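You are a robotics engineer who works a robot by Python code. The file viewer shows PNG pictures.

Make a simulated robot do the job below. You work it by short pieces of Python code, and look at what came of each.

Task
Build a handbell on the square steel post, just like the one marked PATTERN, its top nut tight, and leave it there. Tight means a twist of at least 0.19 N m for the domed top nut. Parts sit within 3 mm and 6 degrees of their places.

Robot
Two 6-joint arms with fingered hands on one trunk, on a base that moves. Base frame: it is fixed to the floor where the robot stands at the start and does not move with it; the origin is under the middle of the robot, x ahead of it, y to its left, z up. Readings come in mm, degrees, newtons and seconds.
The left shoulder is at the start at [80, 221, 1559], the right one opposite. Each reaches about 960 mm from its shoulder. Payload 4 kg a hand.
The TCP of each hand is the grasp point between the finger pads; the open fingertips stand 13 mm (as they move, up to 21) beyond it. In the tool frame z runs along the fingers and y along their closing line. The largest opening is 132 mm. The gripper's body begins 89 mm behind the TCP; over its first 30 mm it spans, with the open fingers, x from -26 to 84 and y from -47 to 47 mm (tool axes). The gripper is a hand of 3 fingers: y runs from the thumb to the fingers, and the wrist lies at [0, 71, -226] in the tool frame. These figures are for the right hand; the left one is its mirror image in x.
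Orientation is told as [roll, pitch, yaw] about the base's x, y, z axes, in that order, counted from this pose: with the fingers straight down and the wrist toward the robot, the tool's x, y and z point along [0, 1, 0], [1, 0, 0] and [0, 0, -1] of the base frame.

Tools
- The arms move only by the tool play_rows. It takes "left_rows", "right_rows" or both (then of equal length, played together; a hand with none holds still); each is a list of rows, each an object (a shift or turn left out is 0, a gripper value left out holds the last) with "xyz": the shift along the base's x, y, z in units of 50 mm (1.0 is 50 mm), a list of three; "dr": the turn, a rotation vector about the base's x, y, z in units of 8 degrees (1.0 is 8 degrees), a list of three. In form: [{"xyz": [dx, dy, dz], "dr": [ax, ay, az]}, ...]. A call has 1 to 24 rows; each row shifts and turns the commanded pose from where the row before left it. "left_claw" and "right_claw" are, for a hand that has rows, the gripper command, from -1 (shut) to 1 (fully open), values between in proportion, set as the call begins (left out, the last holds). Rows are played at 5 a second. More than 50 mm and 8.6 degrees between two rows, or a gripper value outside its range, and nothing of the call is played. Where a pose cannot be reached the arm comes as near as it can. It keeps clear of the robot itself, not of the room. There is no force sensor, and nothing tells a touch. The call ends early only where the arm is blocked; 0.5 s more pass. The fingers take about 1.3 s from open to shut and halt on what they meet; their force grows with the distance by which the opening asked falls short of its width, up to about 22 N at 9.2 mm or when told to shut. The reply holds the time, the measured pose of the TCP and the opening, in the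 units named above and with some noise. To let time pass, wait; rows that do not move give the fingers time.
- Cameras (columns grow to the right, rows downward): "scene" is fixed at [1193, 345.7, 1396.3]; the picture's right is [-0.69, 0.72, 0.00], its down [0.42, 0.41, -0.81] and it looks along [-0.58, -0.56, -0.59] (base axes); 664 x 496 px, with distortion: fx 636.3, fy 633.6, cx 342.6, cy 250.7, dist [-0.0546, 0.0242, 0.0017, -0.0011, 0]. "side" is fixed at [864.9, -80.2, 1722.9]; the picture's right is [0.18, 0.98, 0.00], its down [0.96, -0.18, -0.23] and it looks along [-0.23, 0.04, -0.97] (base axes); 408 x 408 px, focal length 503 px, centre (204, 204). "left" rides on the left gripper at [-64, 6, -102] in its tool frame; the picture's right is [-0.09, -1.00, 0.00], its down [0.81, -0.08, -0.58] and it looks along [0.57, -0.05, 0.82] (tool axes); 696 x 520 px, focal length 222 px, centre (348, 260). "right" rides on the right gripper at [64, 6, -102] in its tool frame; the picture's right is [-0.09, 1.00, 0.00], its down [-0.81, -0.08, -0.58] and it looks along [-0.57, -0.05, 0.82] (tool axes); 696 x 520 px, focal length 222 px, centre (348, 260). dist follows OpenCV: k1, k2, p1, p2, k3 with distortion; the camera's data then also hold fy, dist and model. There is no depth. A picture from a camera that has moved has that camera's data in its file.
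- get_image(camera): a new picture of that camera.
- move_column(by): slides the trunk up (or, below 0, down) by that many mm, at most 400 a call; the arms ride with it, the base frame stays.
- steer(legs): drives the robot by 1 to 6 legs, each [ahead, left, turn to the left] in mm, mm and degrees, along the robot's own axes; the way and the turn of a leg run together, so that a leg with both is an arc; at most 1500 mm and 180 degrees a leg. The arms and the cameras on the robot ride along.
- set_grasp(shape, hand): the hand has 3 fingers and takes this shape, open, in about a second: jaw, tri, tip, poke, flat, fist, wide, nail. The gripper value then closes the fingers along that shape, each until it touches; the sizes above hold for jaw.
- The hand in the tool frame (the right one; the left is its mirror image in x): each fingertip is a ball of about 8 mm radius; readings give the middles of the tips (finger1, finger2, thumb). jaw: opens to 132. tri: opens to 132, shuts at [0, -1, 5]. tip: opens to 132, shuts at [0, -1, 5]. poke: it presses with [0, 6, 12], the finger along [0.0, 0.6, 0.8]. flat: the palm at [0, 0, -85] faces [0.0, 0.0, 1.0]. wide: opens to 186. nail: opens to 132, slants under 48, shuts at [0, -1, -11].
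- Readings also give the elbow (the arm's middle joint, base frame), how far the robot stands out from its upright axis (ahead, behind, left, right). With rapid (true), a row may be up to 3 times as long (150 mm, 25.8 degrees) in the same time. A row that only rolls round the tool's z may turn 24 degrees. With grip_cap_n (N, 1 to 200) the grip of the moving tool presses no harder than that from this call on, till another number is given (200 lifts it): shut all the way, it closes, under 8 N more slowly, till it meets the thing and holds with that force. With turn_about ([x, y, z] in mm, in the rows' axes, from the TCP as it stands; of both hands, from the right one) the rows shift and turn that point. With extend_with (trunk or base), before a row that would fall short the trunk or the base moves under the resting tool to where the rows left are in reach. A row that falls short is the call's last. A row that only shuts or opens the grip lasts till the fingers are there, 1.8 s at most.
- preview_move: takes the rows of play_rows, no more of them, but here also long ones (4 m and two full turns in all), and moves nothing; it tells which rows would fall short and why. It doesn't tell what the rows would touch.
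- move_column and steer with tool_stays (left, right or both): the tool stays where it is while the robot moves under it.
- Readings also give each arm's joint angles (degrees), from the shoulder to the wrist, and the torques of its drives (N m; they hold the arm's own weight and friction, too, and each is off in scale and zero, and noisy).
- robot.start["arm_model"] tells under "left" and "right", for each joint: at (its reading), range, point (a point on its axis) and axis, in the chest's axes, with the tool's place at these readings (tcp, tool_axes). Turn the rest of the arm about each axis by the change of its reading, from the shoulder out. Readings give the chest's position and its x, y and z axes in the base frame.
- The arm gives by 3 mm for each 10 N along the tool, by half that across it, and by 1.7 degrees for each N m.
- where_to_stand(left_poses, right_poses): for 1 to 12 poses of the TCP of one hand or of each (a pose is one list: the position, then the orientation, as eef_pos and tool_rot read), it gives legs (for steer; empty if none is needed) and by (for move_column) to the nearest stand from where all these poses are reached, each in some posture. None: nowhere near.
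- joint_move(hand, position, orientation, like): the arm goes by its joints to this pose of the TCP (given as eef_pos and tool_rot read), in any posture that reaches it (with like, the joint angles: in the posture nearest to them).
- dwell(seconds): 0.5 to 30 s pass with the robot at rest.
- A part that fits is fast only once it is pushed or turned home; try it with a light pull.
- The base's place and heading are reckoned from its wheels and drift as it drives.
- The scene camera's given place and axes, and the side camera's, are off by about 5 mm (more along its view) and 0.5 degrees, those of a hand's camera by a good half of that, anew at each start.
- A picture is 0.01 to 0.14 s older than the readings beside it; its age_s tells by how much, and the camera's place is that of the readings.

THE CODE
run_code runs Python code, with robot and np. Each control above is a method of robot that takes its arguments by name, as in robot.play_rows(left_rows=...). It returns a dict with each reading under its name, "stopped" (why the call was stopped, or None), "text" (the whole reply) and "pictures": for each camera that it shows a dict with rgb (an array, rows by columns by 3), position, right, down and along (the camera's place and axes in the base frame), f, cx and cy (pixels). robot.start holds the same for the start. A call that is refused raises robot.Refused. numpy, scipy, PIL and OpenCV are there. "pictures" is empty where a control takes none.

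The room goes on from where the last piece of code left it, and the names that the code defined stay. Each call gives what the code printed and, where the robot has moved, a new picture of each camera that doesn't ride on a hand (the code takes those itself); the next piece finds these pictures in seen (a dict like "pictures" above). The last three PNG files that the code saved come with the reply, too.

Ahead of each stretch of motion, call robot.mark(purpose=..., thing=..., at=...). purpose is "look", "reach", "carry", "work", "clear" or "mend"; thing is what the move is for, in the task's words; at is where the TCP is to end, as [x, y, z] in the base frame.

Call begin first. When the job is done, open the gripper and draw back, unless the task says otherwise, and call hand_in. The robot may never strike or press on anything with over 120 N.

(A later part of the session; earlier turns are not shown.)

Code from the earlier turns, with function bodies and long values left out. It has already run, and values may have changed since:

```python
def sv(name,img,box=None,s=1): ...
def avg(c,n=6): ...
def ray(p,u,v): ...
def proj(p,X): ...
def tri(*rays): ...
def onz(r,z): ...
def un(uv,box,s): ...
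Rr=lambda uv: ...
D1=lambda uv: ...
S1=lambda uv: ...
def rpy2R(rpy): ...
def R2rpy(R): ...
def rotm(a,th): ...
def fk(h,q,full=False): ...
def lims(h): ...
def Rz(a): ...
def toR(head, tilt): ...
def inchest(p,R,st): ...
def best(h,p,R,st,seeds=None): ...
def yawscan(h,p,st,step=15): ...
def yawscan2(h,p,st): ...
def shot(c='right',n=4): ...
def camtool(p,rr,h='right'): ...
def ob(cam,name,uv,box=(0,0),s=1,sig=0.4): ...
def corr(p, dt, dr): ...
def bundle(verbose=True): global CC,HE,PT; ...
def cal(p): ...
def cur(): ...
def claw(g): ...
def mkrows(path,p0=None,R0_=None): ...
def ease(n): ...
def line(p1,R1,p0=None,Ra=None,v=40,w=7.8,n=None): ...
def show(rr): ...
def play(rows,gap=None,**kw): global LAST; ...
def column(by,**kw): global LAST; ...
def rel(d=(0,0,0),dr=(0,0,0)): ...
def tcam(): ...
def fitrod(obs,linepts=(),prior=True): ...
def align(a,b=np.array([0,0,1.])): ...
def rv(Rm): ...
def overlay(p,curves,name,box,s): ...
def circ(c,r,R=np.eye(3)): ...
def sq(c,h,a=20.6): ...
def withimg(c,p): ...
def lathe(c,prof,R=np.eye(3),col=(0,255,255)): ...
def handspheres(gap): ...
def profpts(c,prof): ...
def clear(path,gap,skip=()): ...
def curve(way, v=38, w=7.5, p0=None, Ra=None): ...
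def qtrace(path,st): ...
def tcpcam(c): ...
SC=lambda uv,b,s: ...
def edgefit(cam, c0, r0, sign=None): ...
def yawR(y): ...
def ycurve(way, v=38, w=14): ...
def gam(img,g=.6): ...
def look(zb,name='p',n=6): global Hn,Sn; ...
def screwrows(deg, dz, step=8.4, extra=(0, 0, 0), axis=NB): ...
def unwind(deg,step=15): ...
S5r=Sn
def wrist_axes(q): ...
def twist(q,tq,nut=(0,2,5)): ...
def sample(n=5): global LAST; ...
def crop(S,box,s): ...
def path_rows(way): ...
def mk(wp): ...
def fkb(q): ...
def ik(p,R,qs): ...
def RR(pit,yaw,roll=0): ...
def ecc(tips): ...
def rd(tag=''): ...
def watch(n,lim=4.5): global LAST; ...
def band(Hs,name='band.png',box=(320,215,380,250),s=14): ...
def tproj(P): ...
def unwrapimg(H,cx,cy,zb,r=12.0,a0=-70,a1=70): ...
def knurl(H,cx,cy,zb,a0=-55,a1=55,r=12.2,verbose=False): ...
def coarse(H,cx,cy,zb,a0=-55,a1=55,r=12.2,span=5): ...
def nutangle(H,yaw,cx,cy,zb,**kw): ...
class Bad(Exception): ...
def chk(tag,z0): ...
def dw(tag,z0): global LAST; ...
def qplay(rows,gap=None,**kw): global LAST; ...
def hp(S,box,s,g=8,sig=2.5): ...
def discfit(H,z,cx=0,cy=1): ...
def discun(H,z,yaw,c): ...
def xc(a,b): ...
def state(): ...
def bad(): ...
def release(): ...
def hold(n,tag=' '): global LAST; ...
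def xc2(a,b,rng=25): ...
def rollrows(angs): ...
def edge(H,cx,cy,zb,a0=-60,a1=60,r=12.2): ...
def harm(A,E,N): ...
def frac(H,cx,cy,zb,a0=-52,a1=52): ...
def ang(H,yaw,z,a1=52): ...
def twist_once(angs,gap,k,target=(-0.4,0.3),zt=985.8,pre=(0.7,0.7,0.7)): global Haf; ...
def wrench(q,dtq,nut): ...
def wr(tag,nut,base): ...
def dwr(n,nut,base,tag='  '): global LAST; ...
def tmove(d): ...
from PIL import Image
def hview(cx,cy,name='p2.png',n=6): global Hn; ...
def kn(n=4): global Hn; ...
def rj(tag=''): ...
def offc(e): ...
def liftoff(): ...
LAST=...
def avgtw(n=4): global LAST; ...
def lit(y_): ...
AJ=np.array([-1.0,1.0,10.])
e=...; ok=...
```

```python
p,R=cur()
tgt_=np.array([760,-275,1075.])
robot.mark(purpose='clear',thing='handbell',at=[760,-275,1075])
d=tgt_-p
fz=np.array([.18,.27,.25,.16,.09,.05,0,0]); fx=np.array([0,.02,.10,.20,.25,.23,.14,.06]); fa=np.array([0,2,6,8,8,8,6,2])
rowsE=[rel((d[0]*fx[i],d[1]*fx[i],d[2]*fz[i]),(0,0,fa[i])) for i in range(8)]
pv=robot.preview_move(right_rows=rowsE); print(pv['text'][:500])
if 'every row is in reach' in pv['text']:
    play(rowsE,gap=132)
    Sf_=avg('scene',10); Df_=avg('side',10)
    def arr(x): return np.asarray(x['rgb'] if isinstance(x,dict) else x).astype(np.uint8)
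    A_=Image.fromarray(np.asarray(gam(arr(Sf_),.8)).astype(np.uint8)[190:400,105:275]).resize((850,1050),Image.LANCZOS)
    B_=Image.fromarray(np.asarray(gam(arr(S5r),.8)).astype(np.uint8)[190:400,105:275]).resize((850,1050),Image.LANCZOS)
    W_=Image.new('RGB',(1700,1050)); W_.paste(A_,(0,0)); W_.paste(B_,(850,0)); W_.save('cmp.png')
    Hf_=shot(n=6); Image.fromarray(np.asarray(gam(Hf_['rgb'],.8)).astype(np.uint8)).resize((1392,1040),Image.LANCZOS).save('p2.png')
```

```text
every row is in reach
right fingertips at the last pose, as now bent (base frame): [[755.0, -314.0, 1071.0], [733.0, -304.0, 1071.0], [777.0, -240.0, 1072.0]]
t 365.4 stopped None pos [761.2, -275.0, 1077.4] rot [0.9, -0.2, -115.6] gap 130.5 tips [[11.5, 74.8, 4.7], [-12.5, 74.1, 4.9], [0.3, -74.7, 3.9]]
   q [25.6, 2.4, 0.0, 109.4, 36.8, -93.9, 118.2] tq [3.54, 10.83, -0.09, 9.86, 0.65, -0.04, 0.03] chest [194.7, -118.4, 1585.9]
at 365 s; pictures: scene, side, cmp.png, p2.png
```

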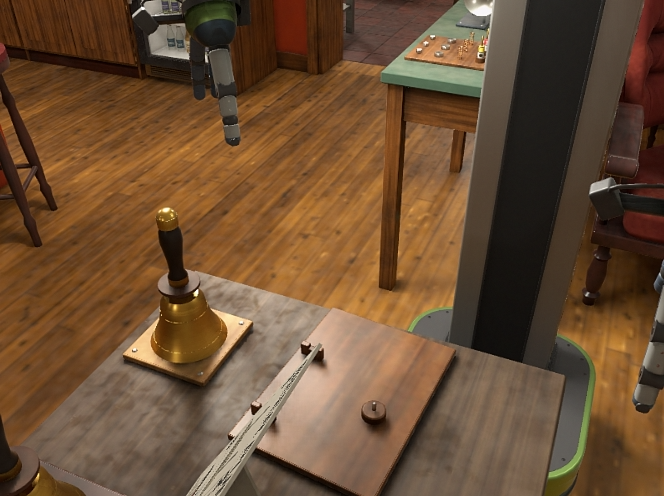

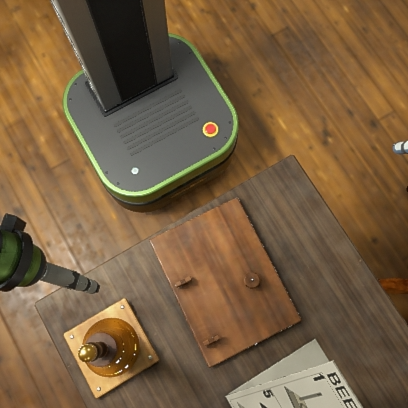

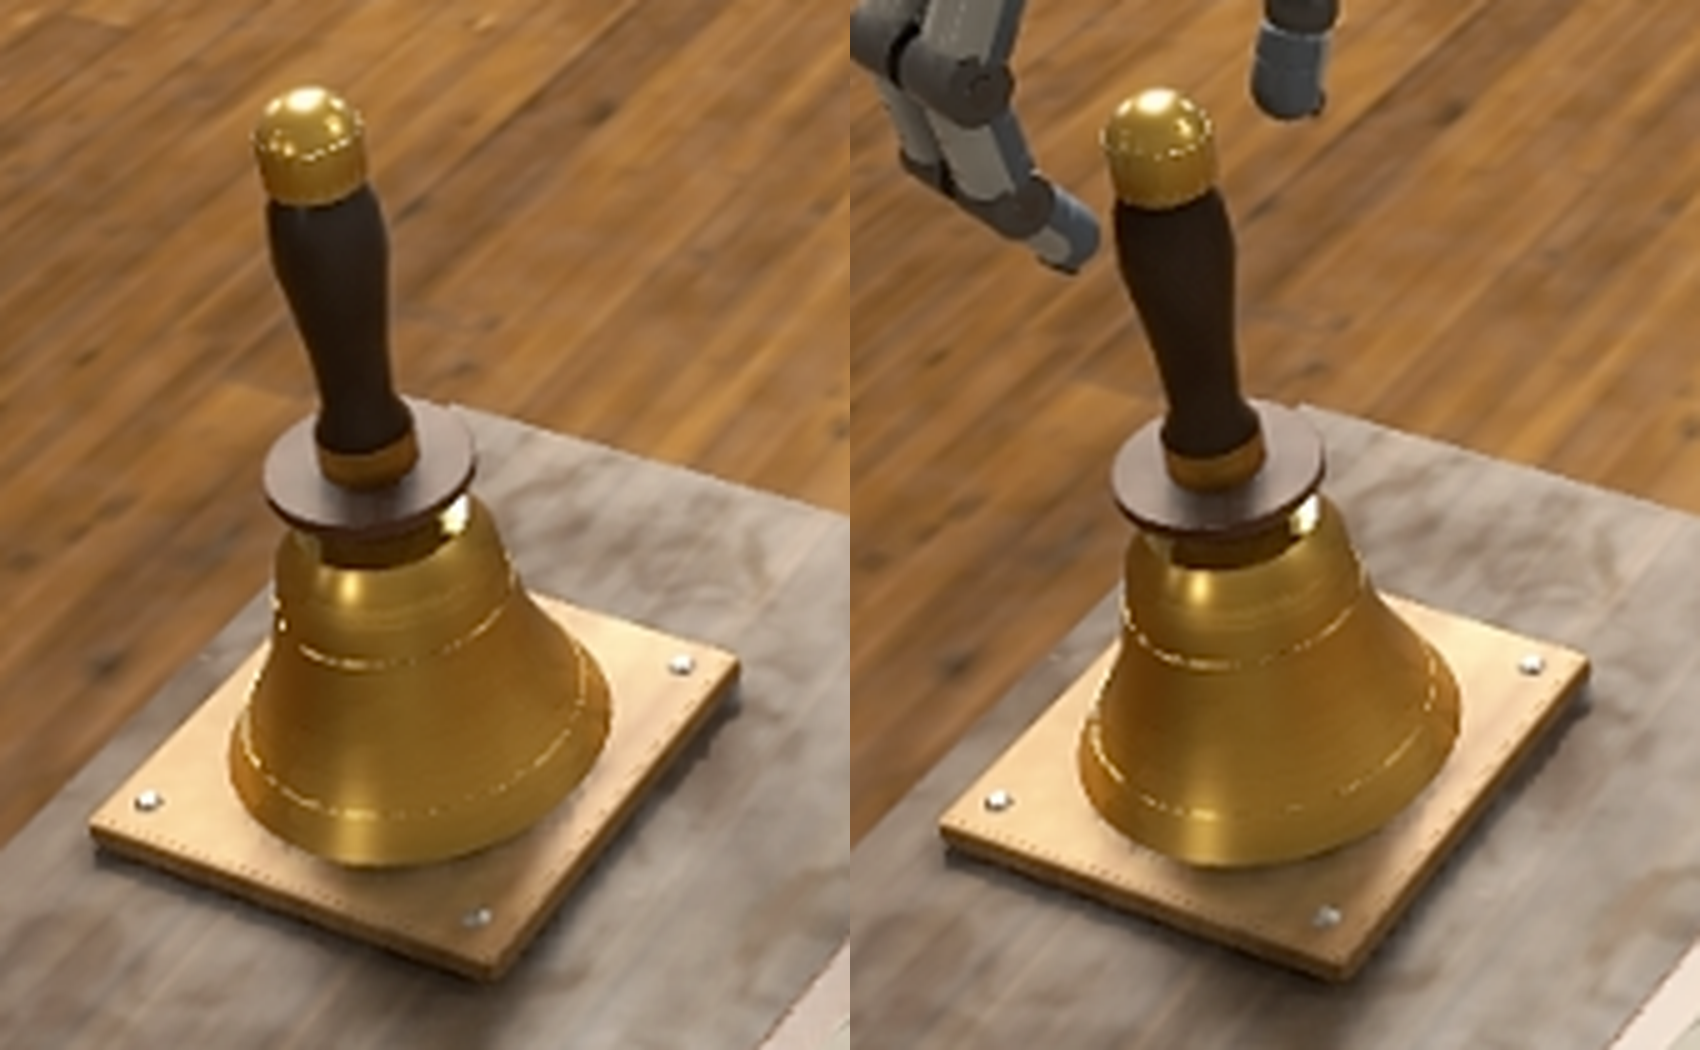

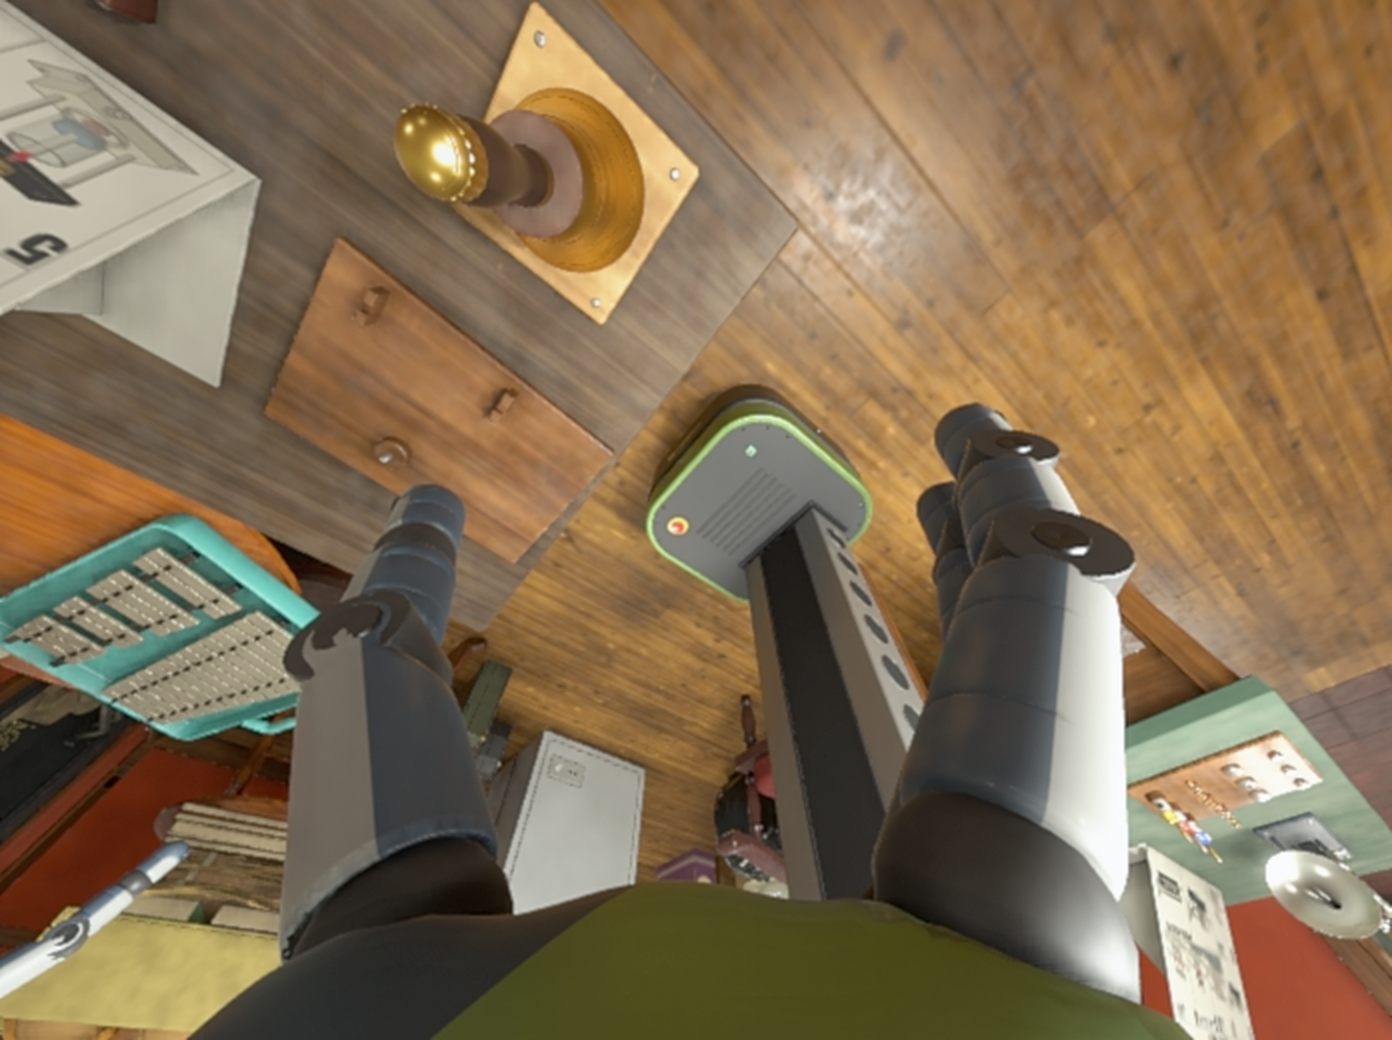

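View /workdir/runs/start0/scenefull.png

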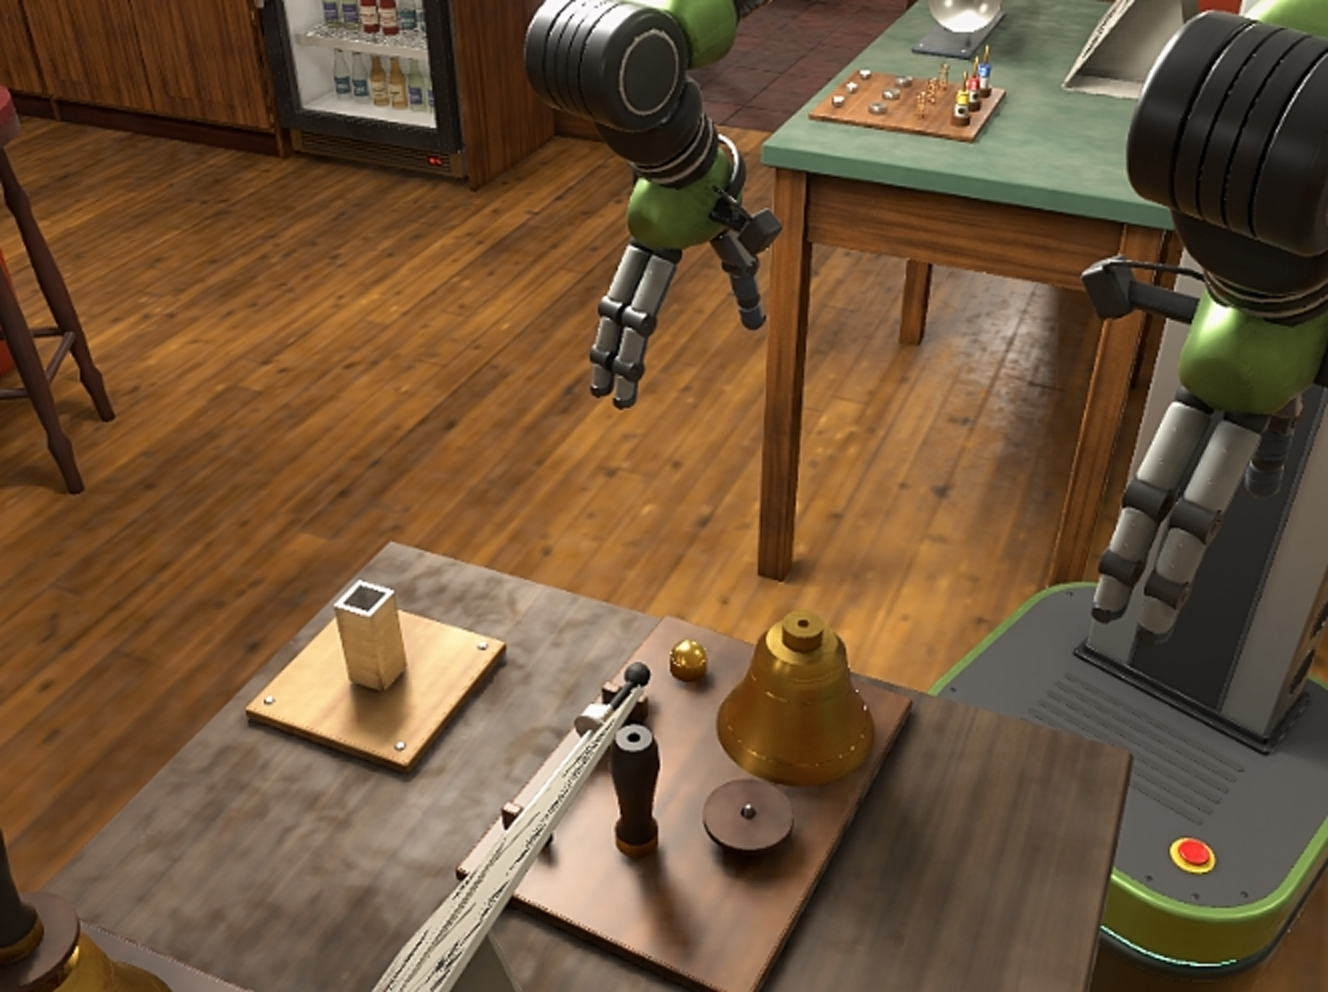

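View /workdir/runs/start0/pat.png

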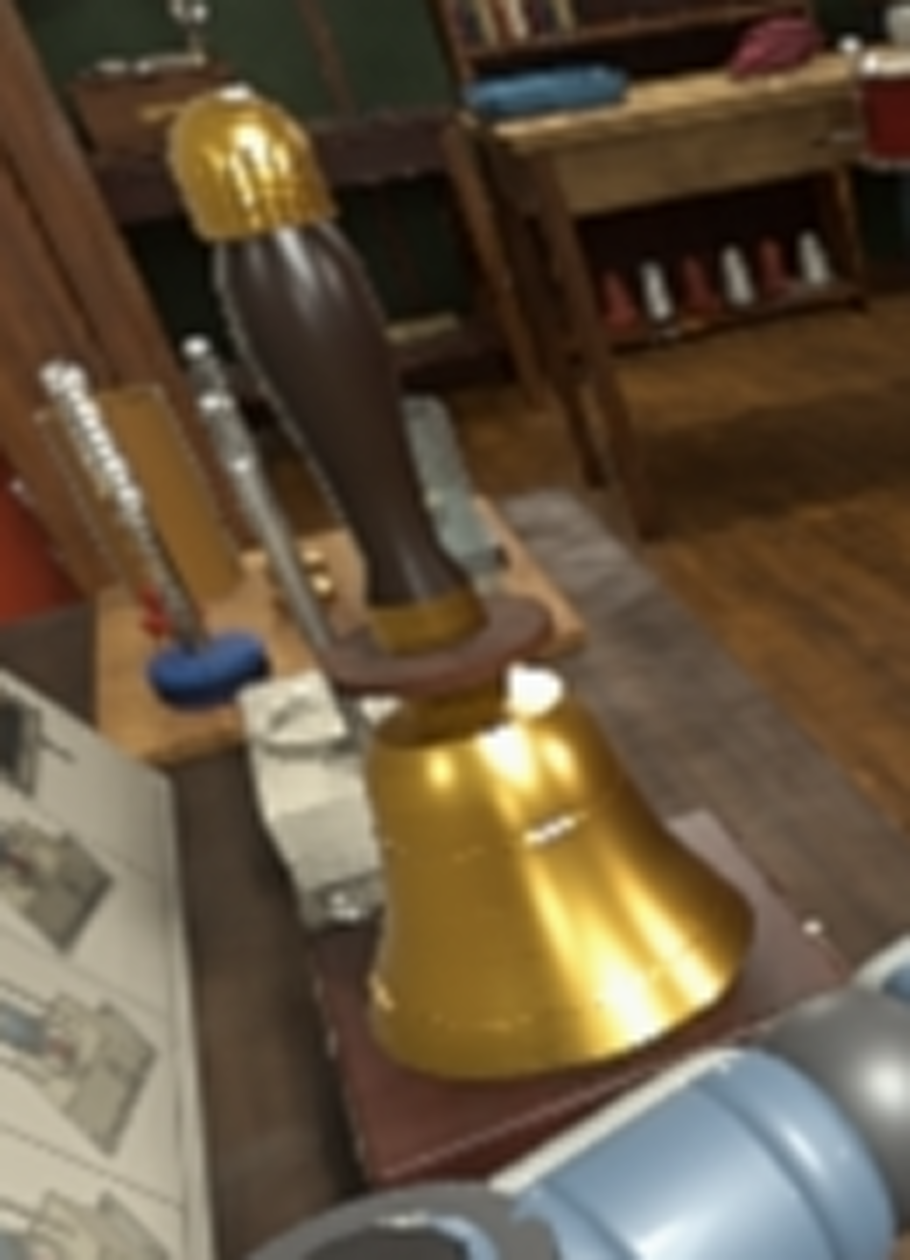

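Request:
hand_in()

```text
Handed in.
```

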